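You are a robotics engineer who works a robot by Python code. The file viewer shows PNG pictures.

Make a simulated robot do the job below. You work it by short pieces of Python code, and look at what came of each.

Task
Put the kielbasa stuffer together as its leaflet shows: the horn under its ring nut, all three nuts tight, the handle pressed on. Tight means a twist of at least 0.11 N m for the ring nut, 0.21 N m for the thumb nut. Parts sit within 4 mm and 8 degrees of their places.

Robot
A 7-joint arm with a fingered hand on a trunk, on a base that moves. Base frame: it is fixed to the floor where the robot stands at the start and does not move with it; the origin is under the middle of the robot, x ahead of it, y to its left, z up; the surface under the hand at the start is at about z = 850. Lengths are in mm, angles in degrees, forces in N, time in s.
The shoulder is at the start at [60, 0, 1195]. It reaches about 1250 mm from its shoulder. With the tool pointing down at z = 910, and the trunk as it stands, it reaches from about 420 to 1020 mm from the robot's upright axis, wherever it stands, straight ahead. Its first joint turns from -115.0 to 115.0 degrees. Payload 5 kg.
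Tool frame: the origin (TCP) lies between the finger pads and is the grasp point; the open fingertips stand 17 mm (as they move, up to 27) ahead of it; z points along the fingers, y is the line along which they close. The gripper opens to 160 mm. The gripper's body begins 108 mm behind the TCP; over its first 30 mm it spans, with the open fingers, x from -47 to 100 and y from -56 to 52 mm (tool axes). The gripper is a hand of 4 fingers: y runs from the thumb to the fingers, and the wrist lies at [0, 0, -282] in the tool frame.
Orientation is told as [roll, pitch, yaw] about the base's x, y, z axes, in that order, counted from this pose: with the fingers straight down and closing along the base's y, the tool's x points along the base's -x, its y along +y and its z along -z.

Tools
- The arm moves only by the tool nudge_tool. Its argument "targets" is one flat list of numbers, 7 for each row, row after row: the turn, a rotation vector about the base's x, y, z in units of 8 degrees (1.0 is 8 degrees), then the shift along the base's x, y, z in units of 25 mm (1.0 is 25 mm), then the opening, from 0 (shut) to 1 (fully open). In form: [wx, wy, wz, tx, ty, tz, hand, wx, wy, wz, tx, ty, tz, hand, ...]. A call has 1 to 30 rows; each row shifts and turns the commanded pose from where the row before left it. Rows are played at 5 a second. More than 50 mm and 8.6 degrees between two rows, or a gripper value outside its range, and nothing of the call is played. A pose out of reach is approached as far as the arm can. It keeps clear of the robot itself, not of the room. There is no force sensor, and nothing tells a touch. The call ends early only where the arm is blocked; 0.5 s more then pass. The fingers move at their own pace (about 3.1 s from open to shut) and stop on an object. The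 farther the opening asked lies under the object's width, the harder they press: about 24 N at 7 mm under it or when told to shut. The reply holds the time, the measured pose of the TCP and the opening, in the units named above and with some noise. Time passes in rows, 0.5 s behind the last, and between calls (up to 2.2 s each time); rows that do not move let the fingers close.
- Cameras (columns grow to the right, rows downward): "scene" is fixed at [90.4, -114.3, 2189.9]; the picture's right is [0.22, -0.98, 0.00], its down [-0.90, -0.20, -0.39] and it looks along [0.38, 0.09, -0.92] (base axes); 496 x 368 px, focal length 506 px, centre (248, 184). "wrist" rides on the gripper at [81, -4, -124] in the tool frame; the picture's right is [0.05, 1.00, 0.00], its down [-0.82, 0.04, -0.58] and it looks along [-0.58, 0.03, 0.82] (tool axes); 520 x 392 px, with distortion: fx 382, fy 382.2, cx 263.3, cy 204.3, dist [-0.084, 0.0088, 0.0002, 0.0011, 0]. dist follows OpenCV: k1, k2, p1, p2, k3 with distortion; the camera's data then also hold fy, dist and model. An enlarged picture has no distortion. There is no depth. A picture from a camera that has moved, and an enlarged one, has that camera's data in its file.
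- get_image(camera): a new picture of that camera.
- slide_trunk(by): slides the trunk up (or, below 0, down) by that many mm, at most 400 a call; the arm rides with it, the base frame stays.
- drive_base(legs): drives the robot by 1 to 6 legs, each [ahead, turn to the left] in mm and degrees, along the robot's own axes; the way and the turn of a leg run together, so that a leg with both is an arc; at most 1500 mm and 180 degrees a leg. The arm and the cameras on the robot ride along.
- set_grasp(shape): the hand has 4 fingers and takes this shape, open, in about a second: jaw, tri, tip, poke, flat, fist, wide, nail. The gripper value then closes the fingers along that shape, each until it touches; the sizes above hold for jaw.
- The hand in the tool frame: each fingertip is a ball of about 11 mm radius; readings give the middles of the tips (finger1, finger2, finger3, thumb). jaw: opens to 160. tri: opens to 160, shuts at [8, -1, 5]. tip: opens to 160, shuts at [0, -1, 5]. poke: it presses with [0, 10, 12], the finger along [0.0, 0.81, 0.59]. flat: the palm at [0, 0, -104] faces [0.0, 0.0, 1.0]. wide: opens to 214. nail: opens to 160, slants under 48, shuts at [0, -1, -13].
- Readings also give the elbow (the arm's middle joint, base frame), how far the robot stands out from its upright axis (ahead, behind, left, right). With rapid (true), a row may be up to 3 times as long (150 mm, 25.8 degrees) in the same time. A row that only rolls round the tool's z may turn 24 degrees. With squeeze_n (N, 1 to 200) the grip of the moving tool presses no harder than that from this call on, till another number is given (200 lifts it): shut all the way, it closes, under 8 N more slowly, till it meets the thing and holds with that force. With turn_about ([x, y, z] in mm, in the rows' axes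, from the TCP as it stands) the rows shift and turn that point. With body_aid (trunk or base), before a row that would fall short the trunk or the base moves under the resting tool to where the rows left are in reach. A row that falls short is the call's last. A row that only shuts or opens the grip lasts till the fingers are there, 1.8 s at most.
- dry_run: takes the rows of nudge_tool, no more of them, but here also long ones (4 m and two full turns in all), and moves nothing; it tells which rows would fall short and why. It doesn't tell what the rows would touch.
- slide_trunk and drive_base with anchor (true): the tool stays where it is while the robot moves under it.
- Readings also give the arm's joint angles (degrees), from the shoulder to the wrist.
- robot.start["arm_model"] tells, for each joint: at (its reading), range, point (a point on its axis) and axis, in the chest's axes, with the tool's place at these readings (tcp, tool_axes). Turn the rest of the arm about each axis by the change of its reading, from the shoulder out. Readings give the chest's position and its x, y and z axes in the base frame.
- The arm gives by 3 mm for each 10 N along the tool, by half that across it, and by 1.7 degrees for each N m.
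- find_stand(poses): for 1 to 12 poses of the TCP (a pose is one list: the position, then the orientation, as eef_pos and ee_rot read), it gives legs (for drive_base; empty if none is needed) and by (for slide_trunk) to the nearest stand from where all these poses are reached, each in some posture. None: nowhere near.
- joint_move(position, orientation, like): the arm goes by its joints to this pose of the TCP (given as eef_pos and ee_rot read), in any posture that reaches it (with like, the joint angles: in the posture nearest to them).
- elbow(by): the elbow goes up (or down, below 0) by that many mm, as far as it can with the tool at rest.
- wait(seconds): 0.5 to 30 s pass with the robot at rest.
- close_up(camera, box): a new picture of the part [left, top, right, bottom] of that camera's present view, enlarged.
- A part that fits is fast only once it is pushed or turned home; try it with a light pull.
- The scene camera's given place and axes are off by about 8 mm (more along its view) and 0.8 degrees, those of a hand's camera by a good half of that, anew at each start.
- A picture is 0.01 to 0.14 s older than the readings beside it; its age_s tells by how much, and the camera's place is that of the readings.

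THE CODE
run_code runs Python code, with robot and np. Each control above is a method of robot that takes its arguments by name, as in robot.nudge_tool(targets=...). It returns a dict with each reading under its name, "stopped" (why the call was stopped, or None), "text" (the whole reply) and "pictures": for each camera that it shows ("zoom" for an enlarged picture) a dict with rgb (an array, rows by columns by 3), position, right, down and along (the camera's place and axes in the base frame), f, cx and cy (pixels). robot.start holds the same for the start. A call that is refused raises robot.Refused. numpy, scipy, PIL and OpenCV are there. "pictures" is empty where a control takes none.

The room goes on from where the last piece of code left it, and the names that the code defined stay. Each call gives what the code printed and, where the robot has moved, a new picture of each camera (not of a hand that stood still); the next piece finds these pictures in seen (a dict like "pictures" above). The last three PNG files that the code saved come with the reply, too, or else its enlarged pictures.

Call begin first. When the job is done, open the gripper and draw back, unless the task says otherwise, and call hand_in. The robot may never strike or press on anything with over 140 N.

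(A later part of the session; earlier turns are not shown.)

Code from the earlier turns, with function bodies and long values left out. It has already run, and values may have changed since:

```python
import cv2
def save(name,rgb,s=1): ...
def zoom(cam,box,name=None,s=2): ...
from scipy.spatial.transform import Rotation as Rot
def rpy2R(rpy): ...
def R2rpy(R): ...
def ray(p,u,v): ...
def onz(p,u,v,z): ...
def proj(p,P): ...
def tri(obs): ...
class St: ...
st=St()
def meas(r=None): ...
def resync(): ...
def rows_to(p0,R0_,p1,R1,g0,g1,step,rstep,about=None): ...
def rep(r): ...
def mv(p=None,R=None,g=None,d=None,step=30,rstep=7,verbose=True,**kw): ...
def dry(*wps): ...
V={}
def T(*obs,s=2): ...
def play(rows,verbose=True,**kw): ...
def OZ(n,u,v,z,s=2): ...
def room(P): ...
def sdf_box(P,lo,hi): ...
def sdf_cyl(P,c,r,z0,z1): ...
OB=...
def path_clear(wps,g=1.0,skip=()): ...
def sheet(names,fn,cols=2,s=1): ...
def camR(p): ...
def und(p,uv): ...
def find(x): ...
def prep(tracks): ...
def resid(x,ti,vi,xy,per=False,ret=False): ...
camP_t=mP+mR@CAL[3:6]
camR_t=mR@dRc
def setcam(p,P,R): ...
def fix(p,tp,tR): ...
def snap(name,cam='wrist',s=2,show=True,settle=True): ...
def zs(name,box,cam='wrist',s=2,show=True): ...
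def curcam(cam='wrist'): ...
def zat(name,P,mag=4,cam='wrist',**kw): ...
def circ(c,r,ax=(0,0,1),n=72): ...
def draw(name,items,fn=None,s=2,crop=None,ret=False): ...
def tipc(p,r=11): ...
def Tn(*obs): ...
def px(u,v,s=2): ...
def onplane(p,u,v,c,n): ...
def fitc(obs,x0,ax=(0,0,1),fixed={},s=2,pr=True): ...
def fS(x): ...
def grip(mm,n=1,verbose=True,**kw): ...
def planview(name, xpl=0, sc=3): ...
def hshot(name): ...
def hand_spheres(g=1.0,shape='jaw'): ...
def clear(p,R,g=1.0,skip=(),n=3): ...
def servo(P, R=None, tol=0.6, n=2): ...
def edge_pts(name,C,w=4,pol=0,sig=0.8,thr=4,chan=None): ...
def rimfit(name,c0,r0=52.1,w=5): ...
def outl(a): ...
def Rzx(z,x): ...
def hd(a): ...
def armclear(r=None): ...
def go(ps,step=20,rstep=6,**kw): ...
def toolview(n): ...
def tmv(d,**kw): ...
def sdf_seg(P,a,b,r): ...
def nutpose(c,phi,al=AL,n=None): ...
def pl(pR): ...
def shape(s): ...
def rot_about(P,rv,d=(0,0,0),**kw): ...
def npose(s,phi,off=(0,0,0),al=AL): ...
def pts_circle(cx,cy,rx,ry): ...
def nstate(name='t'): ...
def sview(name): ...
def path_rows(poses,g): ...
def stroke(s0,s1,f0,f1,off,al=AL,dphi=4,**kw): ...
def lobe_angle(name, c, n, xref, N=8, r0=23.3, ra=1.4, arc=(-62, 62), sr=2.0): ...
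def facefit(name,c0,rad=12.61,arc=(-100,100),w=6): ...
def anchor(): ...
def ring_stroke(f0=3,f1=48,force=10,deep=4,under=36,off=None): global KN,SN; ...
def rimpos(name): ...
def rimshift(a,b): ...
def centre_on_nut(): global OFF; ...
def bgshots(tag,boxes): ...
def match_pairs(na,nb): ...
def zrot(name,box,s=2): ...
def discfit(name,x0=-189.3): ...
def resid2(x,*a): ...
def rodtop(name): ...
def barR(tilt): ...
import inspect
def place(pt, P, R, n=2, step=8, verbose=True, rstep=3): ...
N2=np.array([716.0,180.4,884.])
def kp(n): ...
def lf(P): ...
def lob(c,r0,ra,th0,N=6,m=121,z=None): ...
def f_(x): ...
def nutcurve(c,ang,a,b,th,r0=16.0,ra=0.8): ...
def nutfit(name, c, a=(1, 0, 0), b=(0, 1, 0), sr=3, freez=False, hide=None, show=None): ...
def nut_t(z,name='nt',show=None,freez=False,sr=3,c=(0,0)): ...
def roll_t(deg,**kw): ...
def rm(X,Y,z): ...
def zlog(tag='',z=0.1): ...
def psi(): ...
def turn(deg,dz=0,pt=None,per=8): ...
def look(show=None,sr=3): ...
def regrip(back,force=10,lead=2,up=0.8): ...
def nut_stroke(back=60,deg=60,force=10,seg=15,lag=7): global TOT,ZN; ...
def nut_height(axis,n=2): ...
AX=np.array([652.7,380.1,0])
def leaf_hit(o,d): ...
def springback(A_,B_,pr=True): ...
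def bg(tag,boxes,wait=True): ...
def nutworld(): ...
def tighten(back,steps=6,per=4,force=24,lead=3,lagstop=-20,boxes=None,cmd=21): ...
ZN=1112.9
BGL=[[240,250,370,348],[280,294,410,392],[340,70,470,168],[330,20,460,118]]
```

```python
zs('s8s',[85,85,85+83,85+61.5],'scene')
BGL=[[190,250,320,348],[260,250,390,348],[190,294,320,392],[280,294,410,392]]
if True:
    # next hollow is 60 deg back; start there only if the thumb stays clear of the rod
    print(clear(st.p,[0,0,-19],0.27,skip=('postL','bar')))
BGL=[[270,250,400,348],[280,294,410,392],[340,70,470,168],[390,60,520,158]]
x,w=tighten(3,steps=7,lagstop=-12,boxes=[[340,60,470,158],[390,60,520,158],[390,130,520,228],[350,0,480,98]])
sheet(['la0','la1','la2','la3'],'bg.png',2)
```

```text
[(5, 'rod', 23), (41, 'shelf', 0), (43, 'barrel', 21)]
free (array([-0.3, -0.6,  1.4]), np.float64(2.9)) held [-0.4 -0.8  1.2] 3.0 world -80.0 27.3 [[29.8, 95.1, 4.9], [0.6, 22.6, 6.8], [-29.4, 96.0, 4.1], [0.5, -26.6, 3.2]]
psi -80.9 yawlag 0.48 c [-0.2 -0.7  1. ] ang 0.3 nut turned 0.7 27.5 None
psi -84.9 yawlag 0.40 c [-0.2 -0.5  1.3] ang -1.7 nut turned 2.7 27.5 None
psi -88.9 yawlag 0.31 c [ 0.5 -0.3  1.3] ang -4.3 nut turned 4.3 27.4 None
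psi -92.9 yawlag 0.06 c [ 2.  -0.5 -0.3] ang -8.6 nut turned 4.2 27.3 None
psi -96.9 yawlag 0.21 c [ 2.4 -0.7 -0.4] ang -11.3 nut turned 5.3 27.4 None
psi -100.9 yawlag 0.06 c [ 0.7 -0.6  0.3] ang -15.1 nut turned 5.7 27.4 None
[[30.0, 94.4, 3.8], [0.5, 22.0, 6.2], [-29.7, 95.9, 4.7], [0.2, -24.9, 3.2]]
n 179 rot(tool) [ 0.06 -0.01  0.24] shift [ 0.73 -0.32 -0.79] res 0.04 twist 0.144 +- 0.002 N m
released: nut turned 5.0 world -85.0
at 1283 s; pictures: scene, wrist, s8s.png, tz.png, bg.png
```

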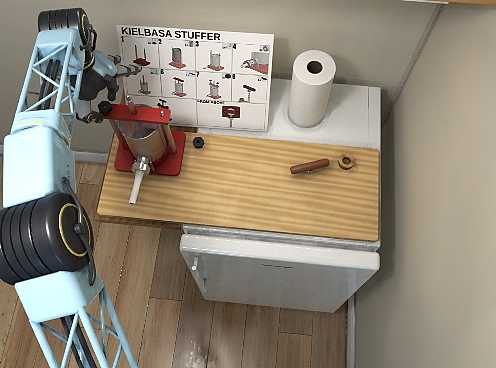

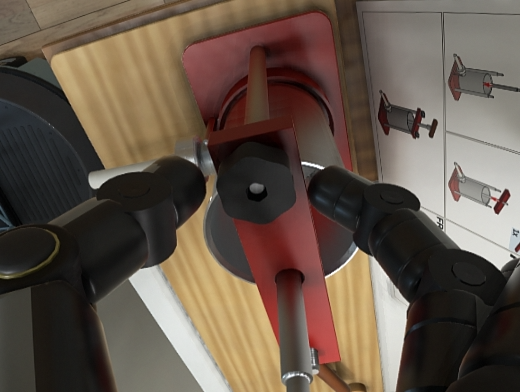

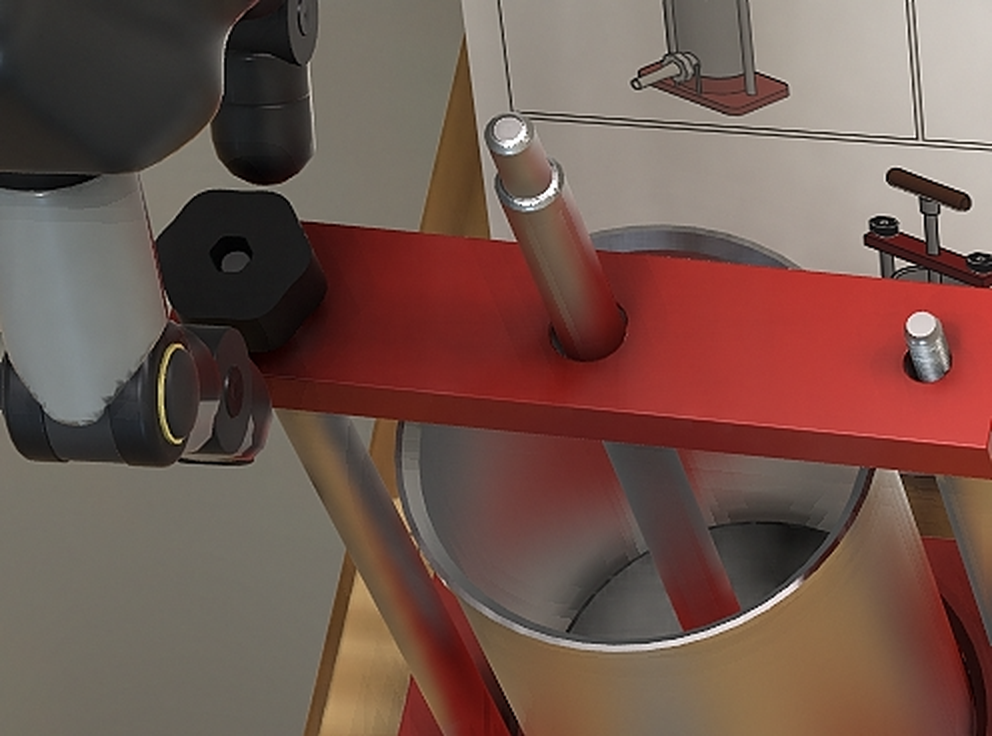

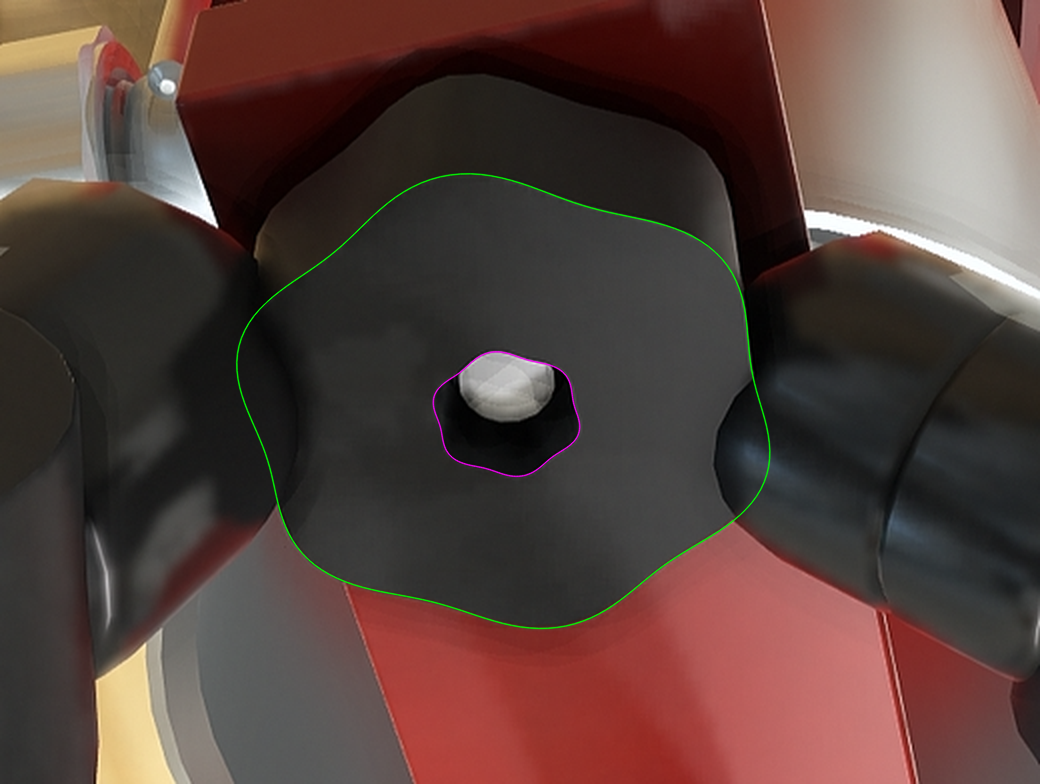

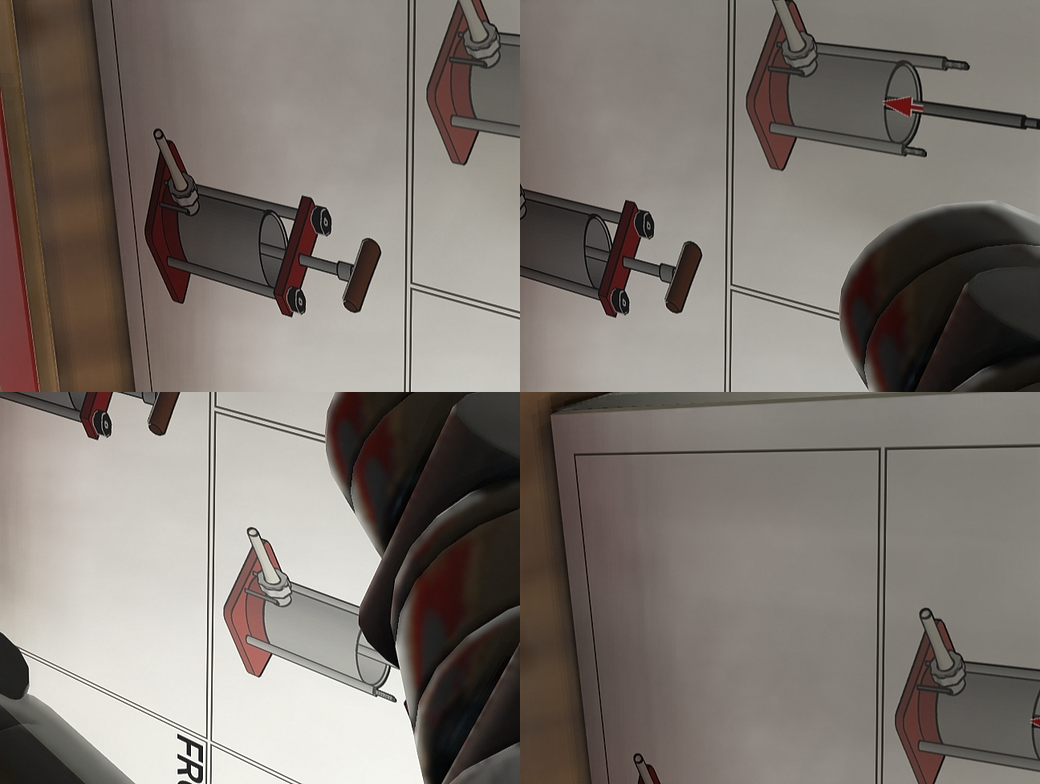

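```python
turn(20,pt=np.array([0,-0.8,0]),per=10);anchor()
mv(d=[0,0,21],step=7);print(armclear())
mv(rm(520,310,1136),[0,0,-75],step=15)
for sh in ('tri','jaw','nail'):
    shape(sh);print(sh,st.last['fingertips'])
    for mm in (60,40,30,20,0):
        grip(mm,4,squeeze_n=200)
        if mm==30: snap('sh_'+sh,show=False)
sheet(['sh_tri','sh_jaw','sh_nail'],'shapes.png',2)
```

```text
t=1285.2 pos [ 653.7  382.4 1134.9] rot [  0.3  -0.1 -81.3] open 42.8 | err [0.68 1.45 0.35] [ 0.06 -0.1  -0.34] | stop None
[(25, 'shelf'), (198, 'rod'), (252, 'postL')]
t=1288.0 pos [ 483.5  368.1 1135.5] rot [  0.1   0.3 -74.7] open 42.8 | err [ 1.3   2.07 -0.5 ] [ 0.32 -0.02  0.3 ] | stop None
tri [[29.3, 92.6, 6.4], [0.5, 88.3, 7.1], [-30.2, 122.8, -12.9], [0.2, -88.0, 5.9]]
open 59.5 [[30.1, 40.1, 6.4], [-0.1, 40.3, 6.3], [-30.2, 125.0, -14.8], [-0.7, -42.2, 4.1]]
open 40.1 [[30.0, 30.1, 5.4], [-0.1, 30.8, 6.2], [-30.4, 123.4, -15.2], [0.5, -32.1, 3.8]]
open 30.2 [[30.0, 26.0, 6.3], [0.2, 25.0, 6.3], [-29.8, 123.4, -14.5], [0.0, -27.1, 3.7]]
open 19.4 [[29.6, 19.9, 6.5], [0.3, 21.9, 7.8], [-29.2, 124.0, -15.4], [0.2, -21.7, 3.6]]
open 0.1 [[30.3, -8.5, -0.5], [-0.1, 8.5, 6.8], [-30.1, 108.0, -3.4], [0.3, -7.1, 3.9]]
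jaw [[30.2, 85.6, 8.8], [0.0, 83.3, 8.6], [-30.1, 91.1, 6.2], [-0.1, -84.5, 7.6]]
open 59.9 [[30.5, 39.8, 5.6], [0.2, 40.0, 5.9], [-29.6, 41.1, 6.4], [-0.4, -42.7, 3.8]]
open 39.9 [[30.1, 30.2, 5.9], [0.1, 30.1, 6.3], [-30.4, 29.5, 5.8], [-0.4, -33.0, 4.3]]
open 29.2 [[29.6, 25.4, 6.8], [-0.5, 25.9, 5.4], [-29.9, 25.7, 5.9], [-0.4, -26.7, 4.0]]
open 19.4 [[30.1, 19.7, 6.2], [-0.2, 21.9, 5.3], [-29.7, 19.9, 6.2], [0.3, -21.5, 4.0]]
open 0.1 [[30.1, -3.2, 2.0], [0.1, 11.9, 6.9], [-29.7, -1.9, 2.2], [0.4, -5.1, 2.2]]
nail [[29.9, 120.7, -10.6], [0.5, 85.7, 8.3], [-30.1, 116.0, -8.3], [0.6, -86.6, 7.1]]
open 59.5 [[30.7, 124.8, -14.3], [0.3, 40.2, -3.0], [-30.0, 125.1, -14.6], [-0.6, -41.7, -4.8]]
open 38.2 [[30.7, 124.8, -14.3], [-0.1, 30.2, -10.7], [-30.0, 125.1, -14.6], [0.1, -32.5, -14.4]]
open 28.9 [[29.7, 123.8, -14.2], [0.5, 25.4, -11.9], [-30.2, 124.3, -13.8], [-0.3, -26.4, -14.0]]
open 19.7 [[30.4, 122.1, -12.2], [0.6, 20.4, -12.2], [-30.4, 124.9, -15.2], [-0.3, -21.8, -13.7]]
open 0.2 [[29.7, 107.0, -1.5], [-0.5, 6.7, -12.4], [-30.0, 107.9, -2.4], [-0.2, -10.7, -14.4]]
at 1322 s; pictures: scene, wrist, shapes.png
```

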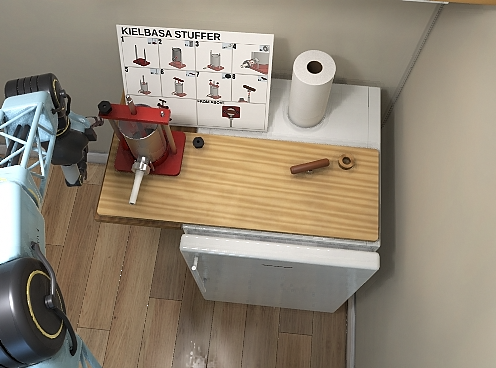

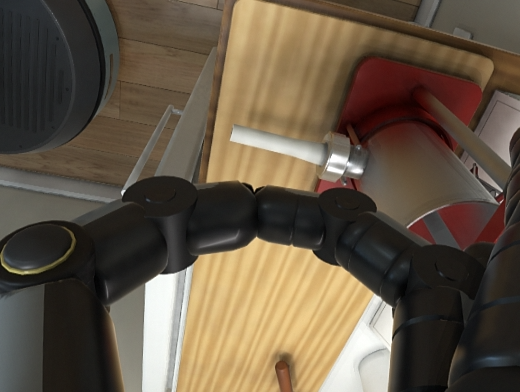

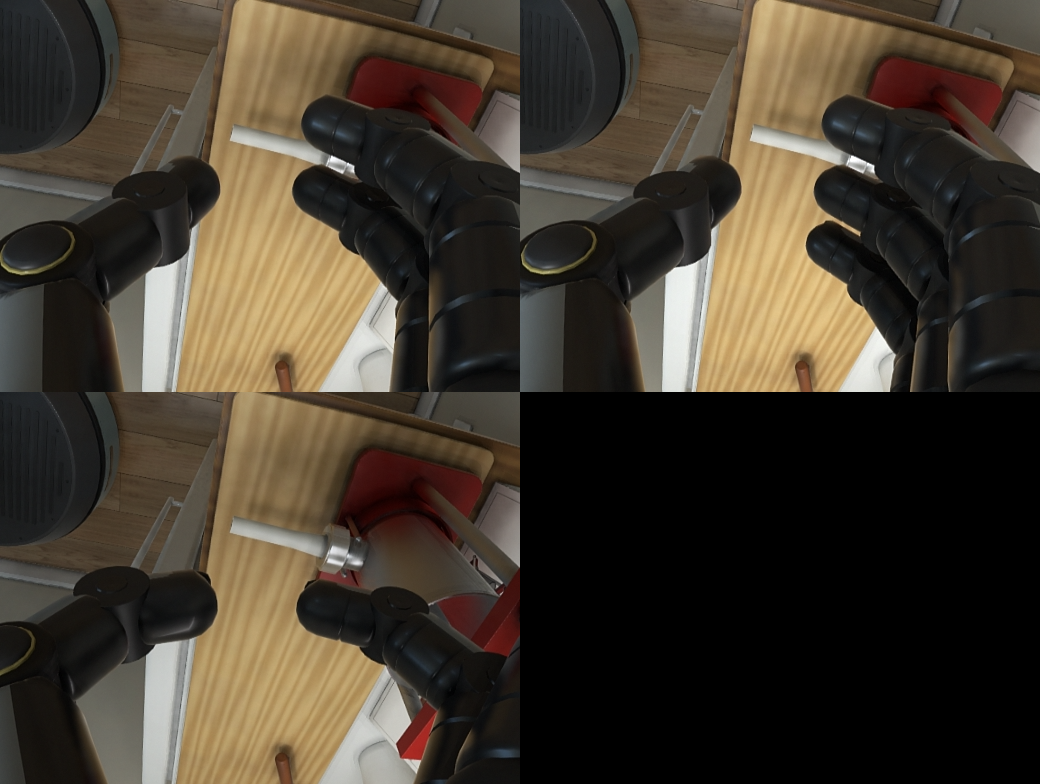

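```python
grip(60,3,squeeze_n=24);shape('tri');grip(44,4)
TBOX=[182,100,182+156,100+117.6];CT=np.array([15,-0.8,0])
def look3(show=None,sr=3):
    zs('nt',TBOX,show=False);tp,tR=meas();z=0.5*(tp[2]+(V['nt']['position']-tR@camP_t)[2])-ZN
    c,a,s=nutfit(toolview('nt'),[CT[0],CT[1],z],show=show,sr=sr)
    y=R2rpy(camR(V['nt'])@camR_t.T)[2]
    return c,a%60-30,y-a,y
Rs=rpy2R([0,0,-52]);p1=np.array([*AX[:2],1137])-Rs@CT
path_clear([(p1,rpy2R([0,0,-62]))],0.275)
for ps_ in (-40,-50,-60,-80,-90,-100):
    R_=rpy2R([0,0,ps_]);print(ps_,clear(np.array([*AX[:2],1114])-R_@CT,R_,0.275,skip=('postL','bar')))
```

```text
open 60.3 [[29.5, 123.5, -14.8], [0.3, 40.7, -2.6], [-30.3, 120.1, -11.9], [-0.1, -43.6, -5.2]]
open 43.7 [[29.8, 31.6, 6.6], [-0.6, 31.7, 5.8], [-30.0, 122.6, -11.6], [0.3, -35.7, 4.5]]
[ 662.57  368.77 1137.  ] [(10, 'postL', 11), (17, 'shelf', 0), (24, 'bar', 11)]
-40 [(15, 'rod', 23), (38, 'shelf', 0), (44, 'barrel', 21)]
-50 [(24, 'rod', 22), (38, 'shelf', 0), (44, 'barrel', 21)]
-60 [(32, 'rod', 22), (39, 'shelf', 0), (44, 'barrel', 21)]
-80 [(36, 'rod', 3), (41, 'shelf', 0), (45, 'barrel', 21)]
-90 [(35, 'rod', 3), (41, 'shelf', 0), (44, 'barrel', 11)]
-100 [(36, 'rod', 3), (43, 'barrel', 11), (43, 'shelf', 0)]
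at 1328 s; pictures: scene, wrist
```

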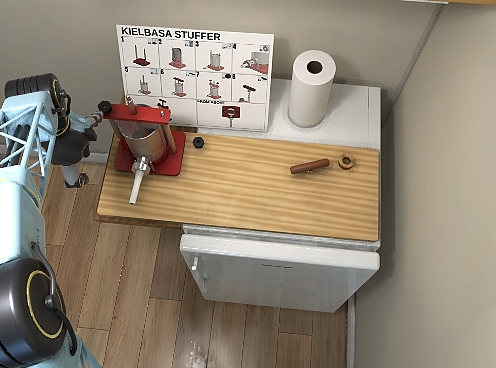

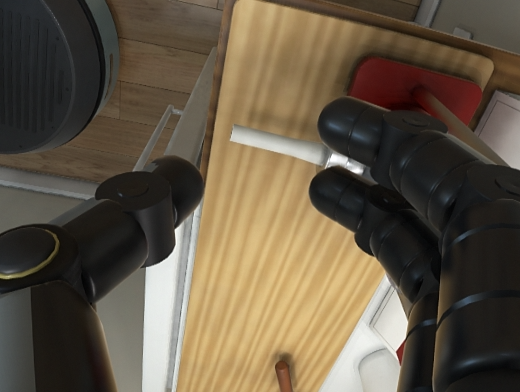

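```python
p1[2]=1135
go([(p1+[-60,0,0],[0,0,-70]),(p1,[0,0,-62])],step=15)
place(CT,[*AX[:2],1128],Rs,n=1,step=6,rstep=5)
place(CT,[*AX[:2],1114],Rs,n=2,step=4)
print(look3('t0'));snap('t0f')
zs('t0s',[85,85,85+110,85+82],'scene')
```

```text
t=1330.2 pos [ 602.8  369.5 1134.1] rot [  0.   -0.1 -69.9] open 44.0 | err [ 0.23  0.73 -0.9 ] [-0.09 -0.03  0.1 ] | stop None
    elbow [191.3, 200.0, 1541.0] [-35.5, 41.3, -13.7, 71.0, 9.7, 68.8, 1.2] [(59, 'shelf'), (200, 'rod'), (254, 'postL')]
t=1331.5 pos [ 663.4  367.3 1134.2] rot [ -0.5   0.2 -61.7] open 44.0 | err [ 0.83 -1.47 -0.8 ] [-0.06  0.54  0.3 ] | stop None
    elbow [242.1, 194.7, 1491.6] [-30.8, 48.8, -11.2, 56.6, 8.9, 75.6, -7.3] [(21, 'shelf'), (194, 'rod'), (251, 'postL')]
pt at [ 653.8  381.1 1128.3] cmd [ 652.   381.3 1128.6] [ -0.2   0.2 -52.1] 44.0
pt at [ 653.   379.6 1114. ] cmd [ 651.3  379.6 1113.5] [ -0.2   0.1 -52.1] 44.0
(array([15.2 , -0.06,  1.26]), np.float64(2.8757014277379653), np.float64(-24.909217920978826), np.float64(-52.03351649324086))
at 1335 s; pictures: scene, wrist, t0.png, t0f.png, t0s.png
```

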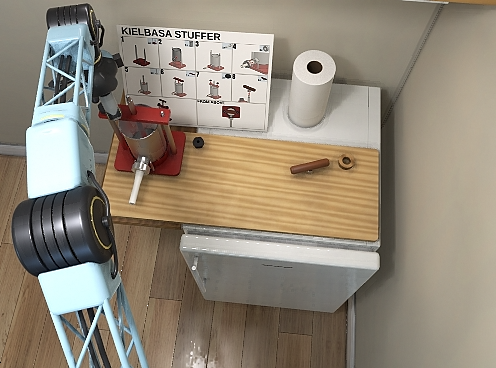

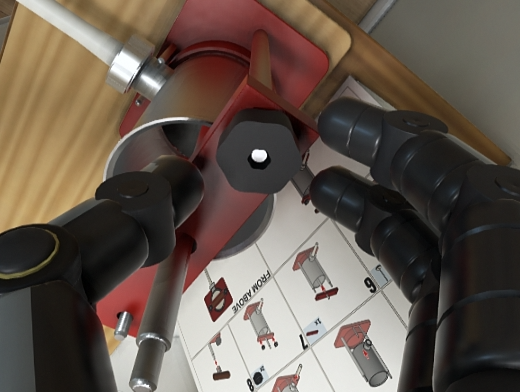

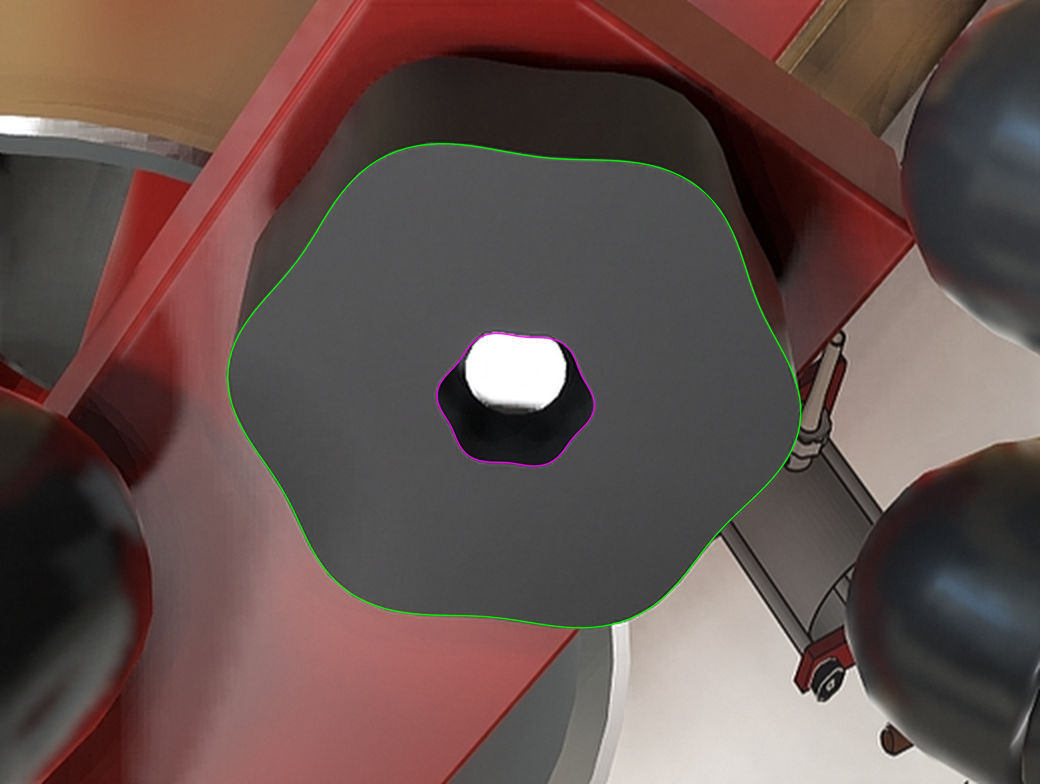

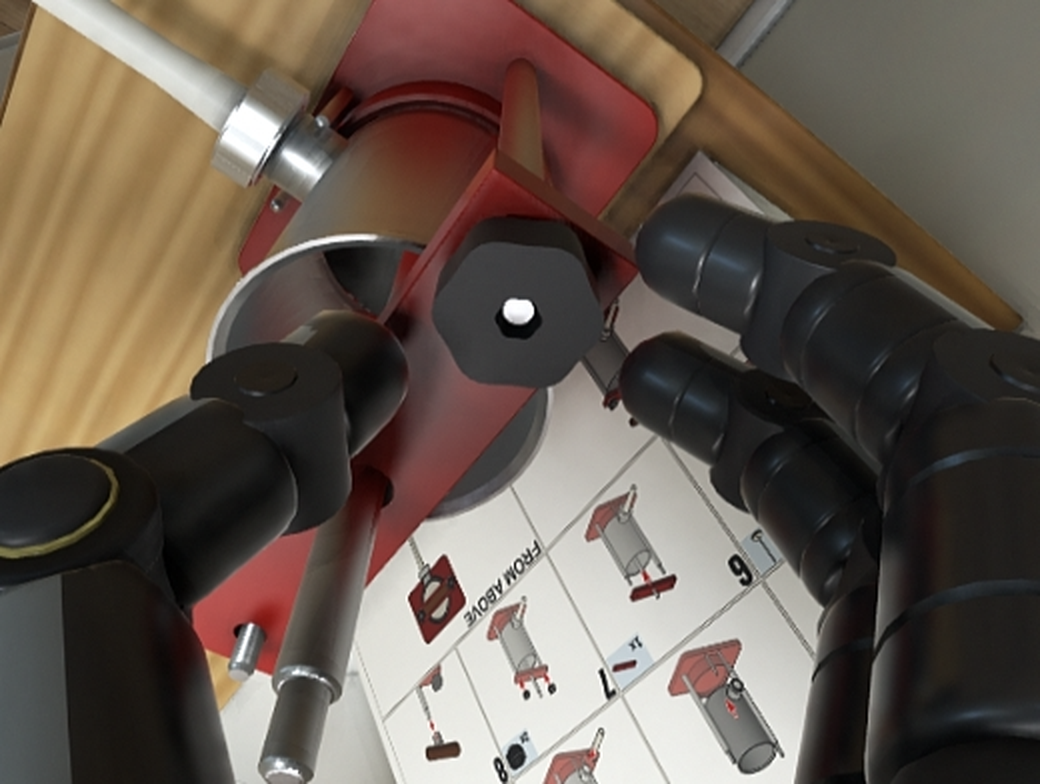

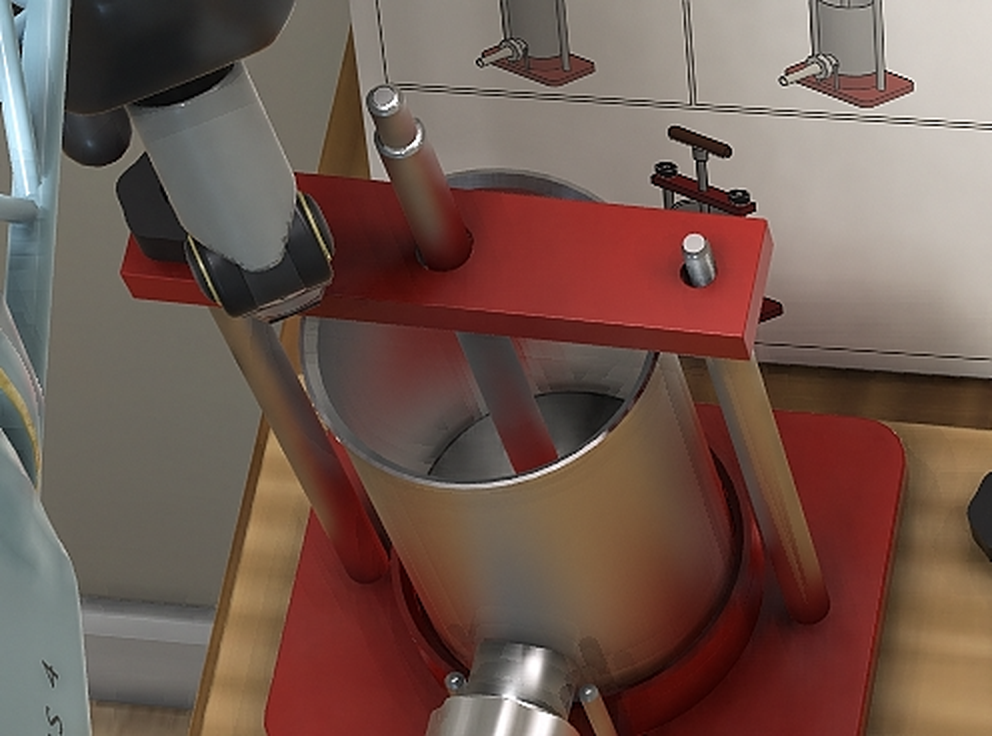

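```python
SB=[85,85,85+110,85+82]
def sshift(ref,roi):
    zs('sq',SB,'scene',show=False);out=[]
    for l,t,r_,b in roi:
        a=cv2.cvtColor(V[ref]['rgb'].astype('uint8'),cv2.COLOR_RGB2GRAY)[t:b,l:r_].astype('float32');q=cv2.cvtColor(V['sq']['rgb'].astype('uint8'),cv2.COLOR_RGB2GRAY)[t:b,l:r_].astype('float32')
        W=np.eye(2,3,dtype='float32')
        try: cv2.findTransformECC(a,q,W,cv2.MOTION_TRANSLATION,(3,60,1e-5),None,3)
        except Exception as e: W[:,2]=99
        out.append(np.round(W[:,2]*0.52,2).tolist())
    return out
ROI=[(330,110,385,185),(380,200,460,320)]
BGL=[[190,260,320,358],[270,250,400,348],[190,294,320,392],[280,294,410,392]]
F0=bg('lf',BGL)
for f_,n in ((4,5),(10,3),(24,3)):
    grip(14,n,squeeze_n=f_);A_=bg('la',BGL,False);springback(A_,F0);print(f_,look3(),sshift('t0s',ROI))
snap('t1f')
```

```text
open 18.7 [[29.8, 19.9, 6.2], [0.3, 19.4, 6.1], [-30.2, 111.2, -4.1], [-0.1, -21.3, 3.9]]
n 549 rot(tool) [ 0.01  0.01 -0.06] shift [ 0.03 -0.19 -0.26] res 0.04 twist -0.033 +- 0.001 N m
4 (array([15.2 , -0.25,  1.04]), np.float64(2.7395629632232428), np.float64(-24.810191798608855), np.float64(-52.07062883538561)) [[-0.009999999776482582, 0.009999999776482582], [0.009999999776482582, 0.019999999552965164]]
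open 17.2 [[30.4, 18.6, 5.6], [0.6, 17.9, 6.3], [-30.5, 97.0, 3.3], [0.2, -18.8, 3.1]]
n 507 rot(tool) [ 0.05  0.   -0.17] shift [ 0.05  0.08 -0.57] res 0.04 twist -0.101 +- 0.002 N m
10 (array([14.92,  0.01,  1.31]), np.float64(2.7001790188770656), np.float64(-24.887354827571933), np.float64(-52.18717580869487)) [[0.0, 0.0], [0.0, 0.05000000074505806]]
open 16.8 [[30.4, 18.6, 5.6], [0.6, 17.9, 6.3], [-29.8, 95.4, 4.6], [0.2, -18.8, 3.1]]
n 483 rot(tool) [ 0.07  0.   -0.19] shift [ 0.02  0.01 -0.58] res 0.04 twist -0.110 +- 0.001 N m
24 (array([14.9 , -0.06,  1.31]), np.float64(2.721994946499265), np.float64(-24.918280049310326), np.float64(-52.19628510281106)) [[0.0, -0.009999999776482582], [0.019999999552965164, 0.07999999821186066]]
at 1340 s; pictures: scene, wrist, t1f.png
```

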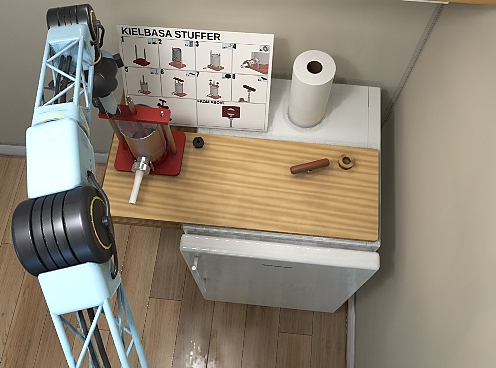

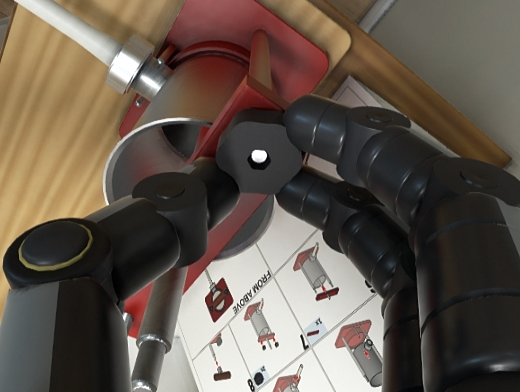

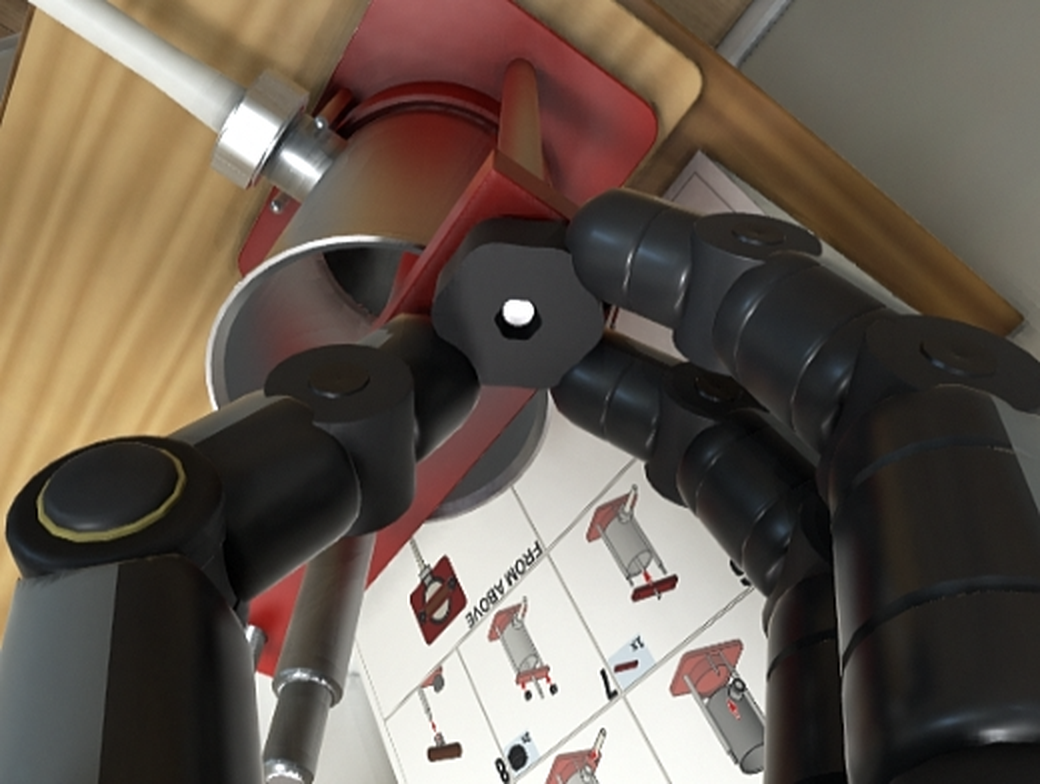

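```python
src=inspect.getsource(springback).replace('>60 or','>170 or');exec(src)
def tighten3(tw0,steps=10,per=3,goal=0.33,boxes=None):
    boxes=boxes or BGL;c,a,w0,y=look3();pt=np.array([c[0],c[1],0]);tw=tw0;k=0
    prev=bg('p0',boxes,False)
    for j in range(steps):
        r=turn(-per,pt=pt,per=1.5);k=1-k;now=bg('p%d'%k,boxes,False);x=springback(prev,now,pr=False);prev=now
        tw+=(per-x[2])/1.7;c,a,w,y=look3();dw=(w0-w+30)%60-30 if j<6 else (w0-w+5)%60-5
        print('psi %.1f yawlag %.2f twist %.3f'%(psi(),y-psi(),tw),'c',np.round(c,1),'ang %.1f nut turned %.1f'%(a,dw),st.last['opening'],sshift('t0s',ROI[:1]),r['stopped'])
        if tw>goal or a<-12 or r['stopped'] or abs(c[0]-15)>3: break
    A_=bg('la',boxes,False);look3('tz');print(st.last['fingertips'])
    grip(42,3,verbose=False);B_=bg('lb',boxes);x=springback(A_,B_)
    c,a,w,y=look3();print('released: world %.1f -> %.1f'%(w0,w));return x
x=tighten3(-0.11,steps=8)
```

```text
psi -55.0 yawlag 0.25 twist 0.179 c [15.4  0.   0.2] ang 0.1 nut turned -0.0 17.2 [[0.0, -0.009999999776482582]] None
psi -58.0 yawlag 0.46 twist 0.292 c [15.6 -0.  -0.3] ang -2.5 nut turned 0.1 17.2 [[-0.009999999776482582, 0.0]] None
psi -61.0 yawlag 0.53 twist 0.289 c [15.5 -0.1  0.1] ang -5.0 nut turned 0.6 17.0 [[-0.009999999776482582, 0.019999999552965164]] None
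psi -64.0 yawlag 0.62 twist 0.339 c [15.4 -0.3  0.3] ang -5.8 nut turned 2.7 16.9 [[-0.009999999776482582, 0.029999999329447746]] None
[[29.6, 17.3, 6.6], [0.4, 16.3, 5.9], [-29.8, 95.4, 4.6], [0.2, -18.8, 3.1]]
n 503 rot(tool) [ 0.03 -0.    0.41] shift [ 0.28  0.24 -0.31] res 0.05 twist 0.243 +- 0.002 N m
released: world -24.9 -> -87.1
at 1345 s; pictures: scene, wrist, tz.png
```

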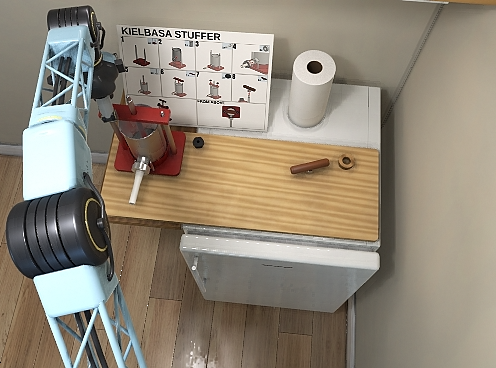

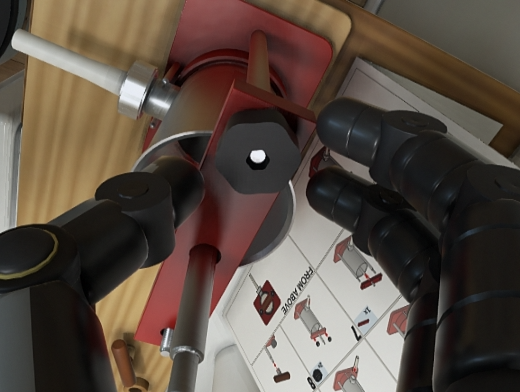

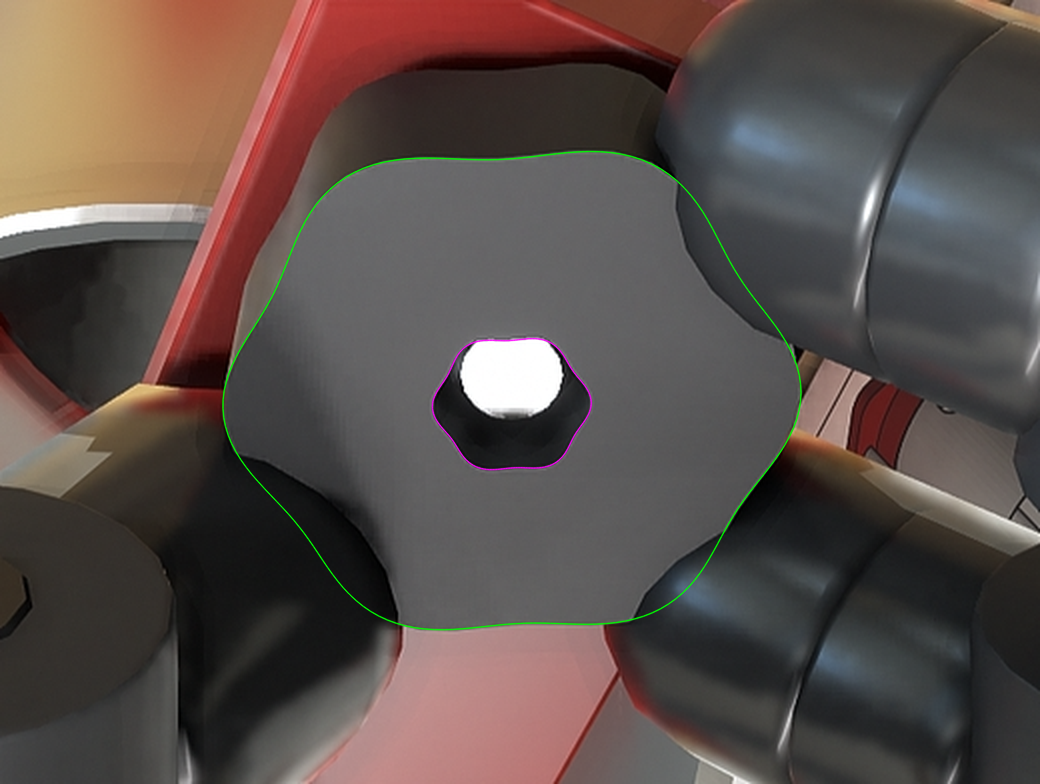

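```python
def regrip3(back,lead=6,up=0.8,cmd=8):
    grip(42,3,verbose=False)
    if abs(back)>0.1: turn(back,pt=CT,per=10)
    anchor()
    for it in range(3):
        st.last=robot.wait(seconds=0.5);c,a,w,y=look3()
        d=np.array([c[0]-CT[0],c[1]-CT[1]-0.4,c[2]-up]);da=a-lead
        if it and abs(d[0])<0.45 and abs(d[1])<0.6 and abs(d[2])<0.8 and abs(da)<1.5: break
        if it==2: break
        R_=st.R@Rot.from_rotvec([0,0,da],degrees=True).as_matrix()
        mv(st.p+st.R@(CT+d*0.9)-R_@CT,R_,verbose=False)
    print('free',np.round(c,1),'%.1f world %.1f psi %.1f'%(a,w,psi()))
    F0=bg('lf',BGL);grip(cmd,5,False,squeeze_n=4);grip(cmd,3,False,squeeze_n=10);grip(cmd,3,squeeze_n=24)
    A_=bg('la',BGL,False);x=springback(A_,F0);return x[2]/1.7
tw=regrip3(10)
x=tighten3(tw,steps=9,goal=0.43)
```

```text
free [15.7 -0.7  1.4] 6.2 world -26.9 psi -50.8
open 14.7 [[29.5, 18.3, 6.2], [0.4, 13.7, 6.3], [-29.5, 96.0, 3.2], [-0.4, -18.4, 3.6]]
n 486 rot(tool) [ 0.04 -0.01 -0.32] shift [ 0.68  0.24 -0.88] res 0.05 twist -0.188 +- 0.002 N m
psi -53.8 yawlag -0.12 twist -0.075 c [16.6 -0.9  0.4] ang 2.7 nut turned 0.3 14.6 [[0.009999999776482582, -0.05000000074505806]] None
psi -56.8 yawlag -0.14 twist -0.128 c [17.  -1.  -0.7] ang 0.2 nut turned 0.8 14.9 [[-0.0, -0.009999999776482582]] None
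psi -59.8 yawlag 0.23 twist 0.045 c [16.5 -0.9  0.3] ang -1.7 nut turned 1.6 14.8 [[-0.009999999776482582, 0.019999999552965164]] None
psi -62.8 yawlag 0.49 twist 0.201 c [16.5 -0.9  0.4] ang -1.2 nut turned 4.9 14.8 [[-0.019999999552965164, 0.029999999329447746]] None
psi -65.8 yawlag 0.27 twist 0.074 c [16.8 -0.9 -0.2] ang -2.7 nut turned 6.5 14.4 [[-0.019999999552965164, 0.029999999329447746]] None
psi -68.8 yawlag 0.37 twist 0.055 c [17.  -0.8 -0.4] ang -2.3 nut turned 9.8 13.5 [[-0.029999999329447746, 0.03999999910593033]] None
psi -71.8 yawlag 0.38 twist 0.021 c [16.9 -0.8 -0.3] ang -3.3 nut turned 11.8 13.4 [[-0.029999999329447746, 0.03999999910593033]] None
psi -74.8 yawlag 0.24 twist -0.064 c [17.  -0.8 -0.6] ang -3.0 nut turned 15.3 13.4 [[-0.029999999329447746, 0.05000000074505806]] None
psi -77.8 yawlag 0.52 twist 0.088 c [16.6 -0.8  0.1] ang -4.3 nut turned 16.6 13.4 [[-0.029999999329447746, 0.03999999910593033]] None
[[29.7, 16.7, 6.1], [-0.4, 13.2, 6.7], [-29.6, 94.9, 5.2], [-0.3, -16.9, 3.3]]
n 136 rot(tool) [ 0.49 -0.02  0.5 ] shift [ 1.4  -0.98 -0.41] res 0.07 twist 0.295 +- 0.010 N m
released: world -26.3 -> -102.2
at 1362 s; pictures: scene, wrist, tz.png
```

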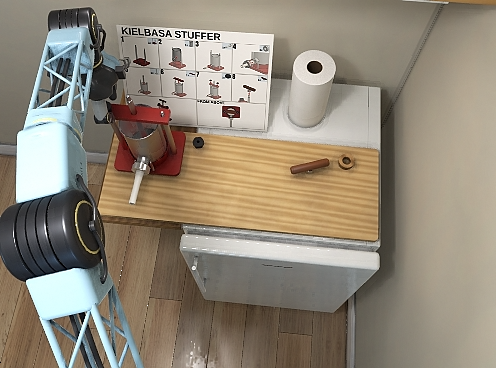

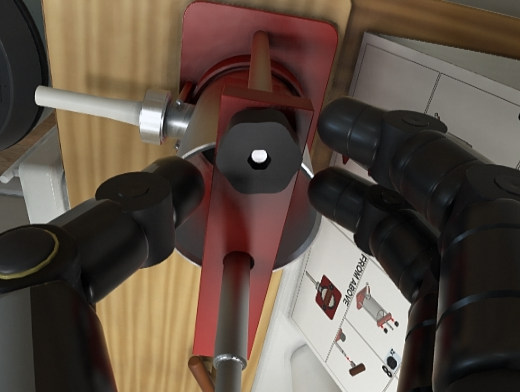

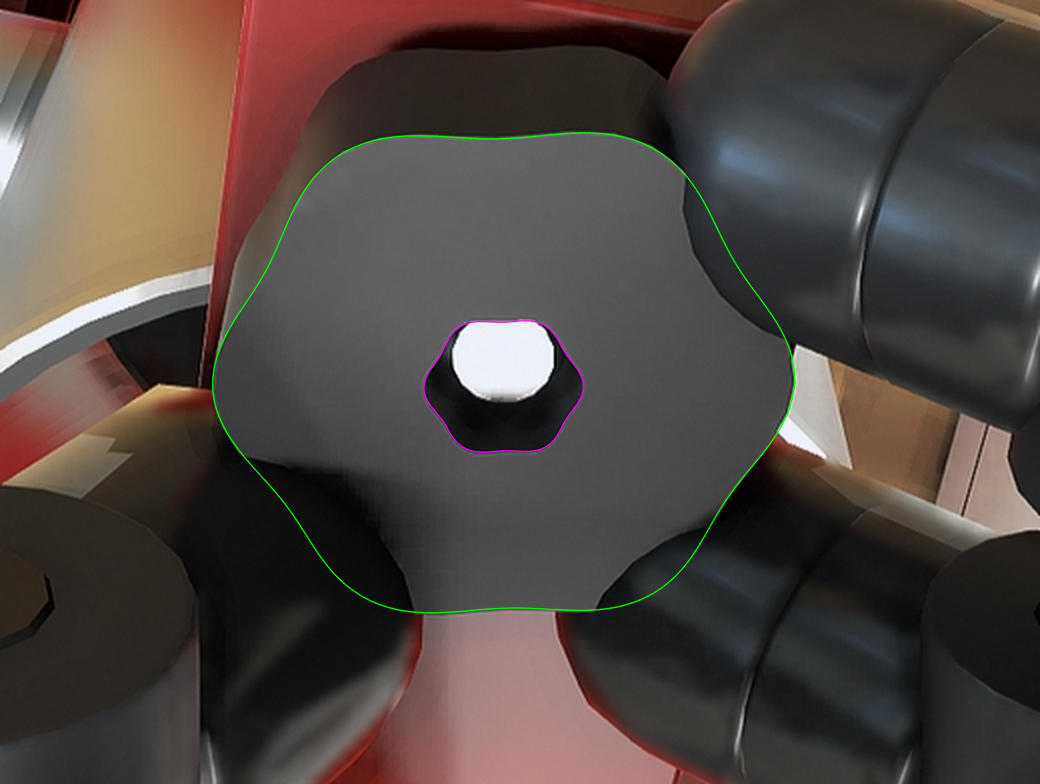

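```python
src=src.replace("return ((q-D[i])*1500).ravel()","return np.r_[((q-D[i])*1500).ravel(),np.repeat(x[:2]*PRI,20)]")
src=src.replace("'twist %.3f +- %.3f N m'%(r.x[2]/1.7,np.std(bs)/1.7))","'twist %.3f +- %.3f N m'%(r.x[2]/1.7,np.std(bs)/1.7),'about x=15: %.3f'%(r.x[2]/1.7-0.015*r.x[4]/0.15))")
exec(src)
na=['la%d'%i for i in range(4)];nb=['lb%d'%i for i in range(4)]
for PRI in (0,1,3,10): springback((na,meas()),(nb,meas()))
sheet(na,'bg.png',2)
```

```text
n 136 rot(tool) [ 0.49 -0.02  0.5 ] shift [ 1.41 -0.99 -0.42] res 0.06 twist 0.294 +- 0.006 N m about x=15: 0.392
n 136 rot(tool) [ 0.45 -0.03  0.5 ] shift [ 1.51 -1.14 -0.37] res 0.08 twist 0.293 +- 0.006 N m about x=15: 0.407
n 136 rot(tool) [ 0.43 -0.02  0.49] shift [ 1.57 -1.28 -0.46] res 0.08 twist 0.289 +- 0.007 N m about x=15: 0.417
n 136 rot(tool) [ 0.01 -0.01  0.38] shift [ 2.29 -3.42 -0.5 ] res 0.19 twist 0.225 +- 0.017 N m about x=15: 0.567
at 1362 s; pictures: bg.png
```

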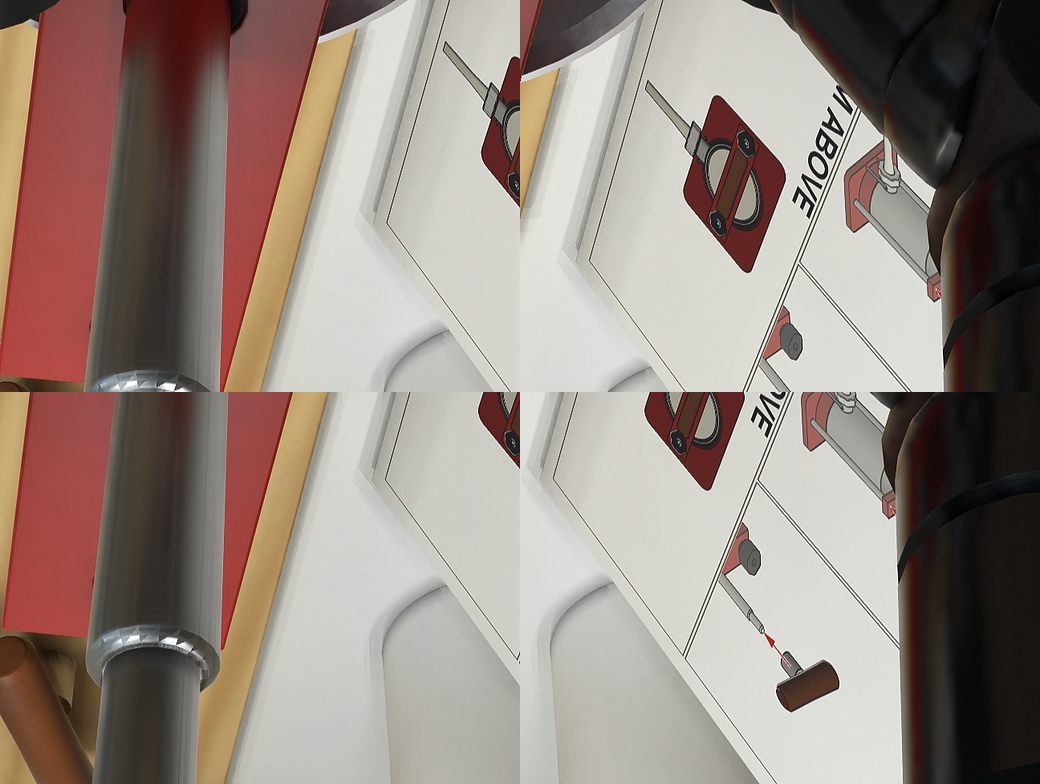

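```python
PRI=0
anchor();mv(d=[0,0,21],step=7);print(armclear())
mv(rm(520,310,1136),[0,0,-75],step=15)
shape('tip');grip(46,3,squeeze_n=24)
OB['nL']=lambda P:sdf_cyl(P,AX,17,1094,1114)
c,a,s=nutfit('n1f',N2,sr=2) if False else (0,0,0)
print(nutfit('b14s',N2,sr=2),nutfit('b14',N2,sr=2))
def leanR(ps,lean): # lean about the pinch axis
    R=rpy2R([0,0,ps]);return R@Rot.from_rotvec([0,-lean,0],degrees=True).as_matrix()
for ps_ in (-225,-235,-245,-255,-265,-275):
    R_=leanR(ps_,12);print(ps_,np.round(-R_[:,2],2),clear([*N2[:2],878]-R_@np.array([0,0,5.5]),R_,0.27,skip=('n2','board'),n=4))
```

```text
t=1363.0 pos [ 655.6  363.8 1135. ] rot [  0.    0.3 -77.7] open 44.0 | err [-0.31 -1.73  0.54] [ 0.03 -0.06  0.  ] | stop None
[(25, 'shelf'), (194, 'rod'), (252, 'postL')]
t=1365.8 pos [ 481.4  364.6 1135.2] rot [  0.   -0.1 -75.2] open 44.0 | err [-0.8  -1.43 -0.8 ] [-0.1  -0.03 -0.2 ] | stop None
open 44.8 [[30.2, 123.7, -15.0], [-0.1, 32.5, 6.0], [-29.5, 123.3, -14.0], [0.7, -36.0, 4.7]]
(array([716.64, 181.4 , 884.  ]), np.float64(-11.653128123598382), np.float64(1.1741182564250794)) (array([715.16, 180.11, 884.  ]), np.float64(-11.214384850888827), np.float64(0.8512026298733604))
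-225 [ 0.15 -0.15  0.98] [(3, 'plate', 21), (21, 'leaflet', 23), (37, 'postR', 3), (41, 'bar', 3)]
-235 [ 0.12 -0.17  0.98] [(9, 'plate', 21), (17, 'leaflet', 23), (37, 'postR', 3), (41, 'bar', 3)]
-245 [ 0.09 -0.19  0.98] [(14, 'plate', 21), (15, 'leaflet', 23), (36, 'postR', 3), (41, 'bar', 3)]
-255 [ 0.05 -0.2   0.98] [(15, 'leaflet', 23), (20, 'plate', 21), (35, 'postR', 3), (40, 'bar', 3)]
-265 [ 0.02 -0.21  0.98] [(13, 'plate', 6), (16, 'leaflet', 23), (30, 'postR', 10), (39, 'bar', 3)]
-275 [-0.02 -0.21  0.98] [(8, 'plate', 6), (18, 'leaflet', 21), (23, 'postR', 9), (38, 'bar', 3)]
at 1370 s; pictures: scene, wrist
```

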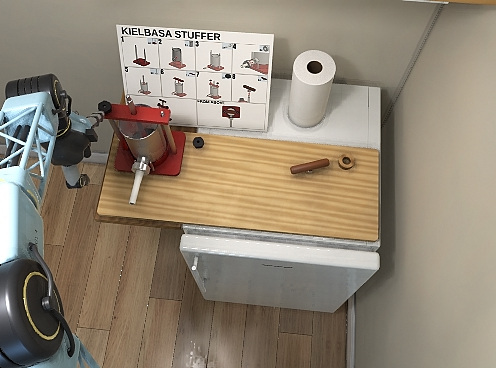

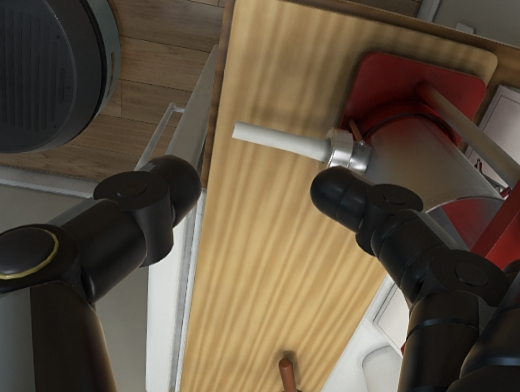

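```python
N2=np.array([716.0,180.7,884.]);R2=leanR(-251.4,8);PM=np.array([0,-0.8,5.5])
wps=[(rm(515,120,1142),[0,0,-83.5]),(rm(580,30,1100),[0,0,-140]),([660,50,1020],[0,0,-200]),([690,90,980],R2),(np.array([*N2[:2],918])-R2@PM,R2)]
dry(*wps,(np.array([*N2[:2],878])-R2@PM,R2));path_clear(wps+[(np.array([*N2[:2],878])-R2@PM,R2)],0.28,skip=('n2','board'))
```

```text
every row is in reach
fingertips at the last pose, as now bent (base frame): [[608.0, 109.0, 893.0], [684.0, 169.0, 877.0], [589.0, 165.0, 901.0], [750.0, 190.0, 879.0]]
[ 498.41  176.66 1142.  ] [(26, 'rod', 6), (33, 'nL', 6), (42, 'postL', 6)]
[ 573.04   94.47 1100.  ] [(51, 'bar', 16), (51, 'postR', 16), (77, 'rod', 16)]
[ 660.   50. 1020.] [(76, 'bar', 23), (91, 'postR', 23), (121, 'shelf', 0)]
[690.  90. 980.] [(94, 'bar', 3), (94, 'leaflet', 23), (101, 'postR', 3)]
[715.49 179.72 923.45] [(13, 'bar', 3), (25, 'postR', 3), (33, 'plate', 21)]
[715.49 179.72 883.45] [(13, 'bar', 3), (17, 'leaflet', 23), (18, 'plate', 21)]
at 1370 s; pictures: scene, wrist
```

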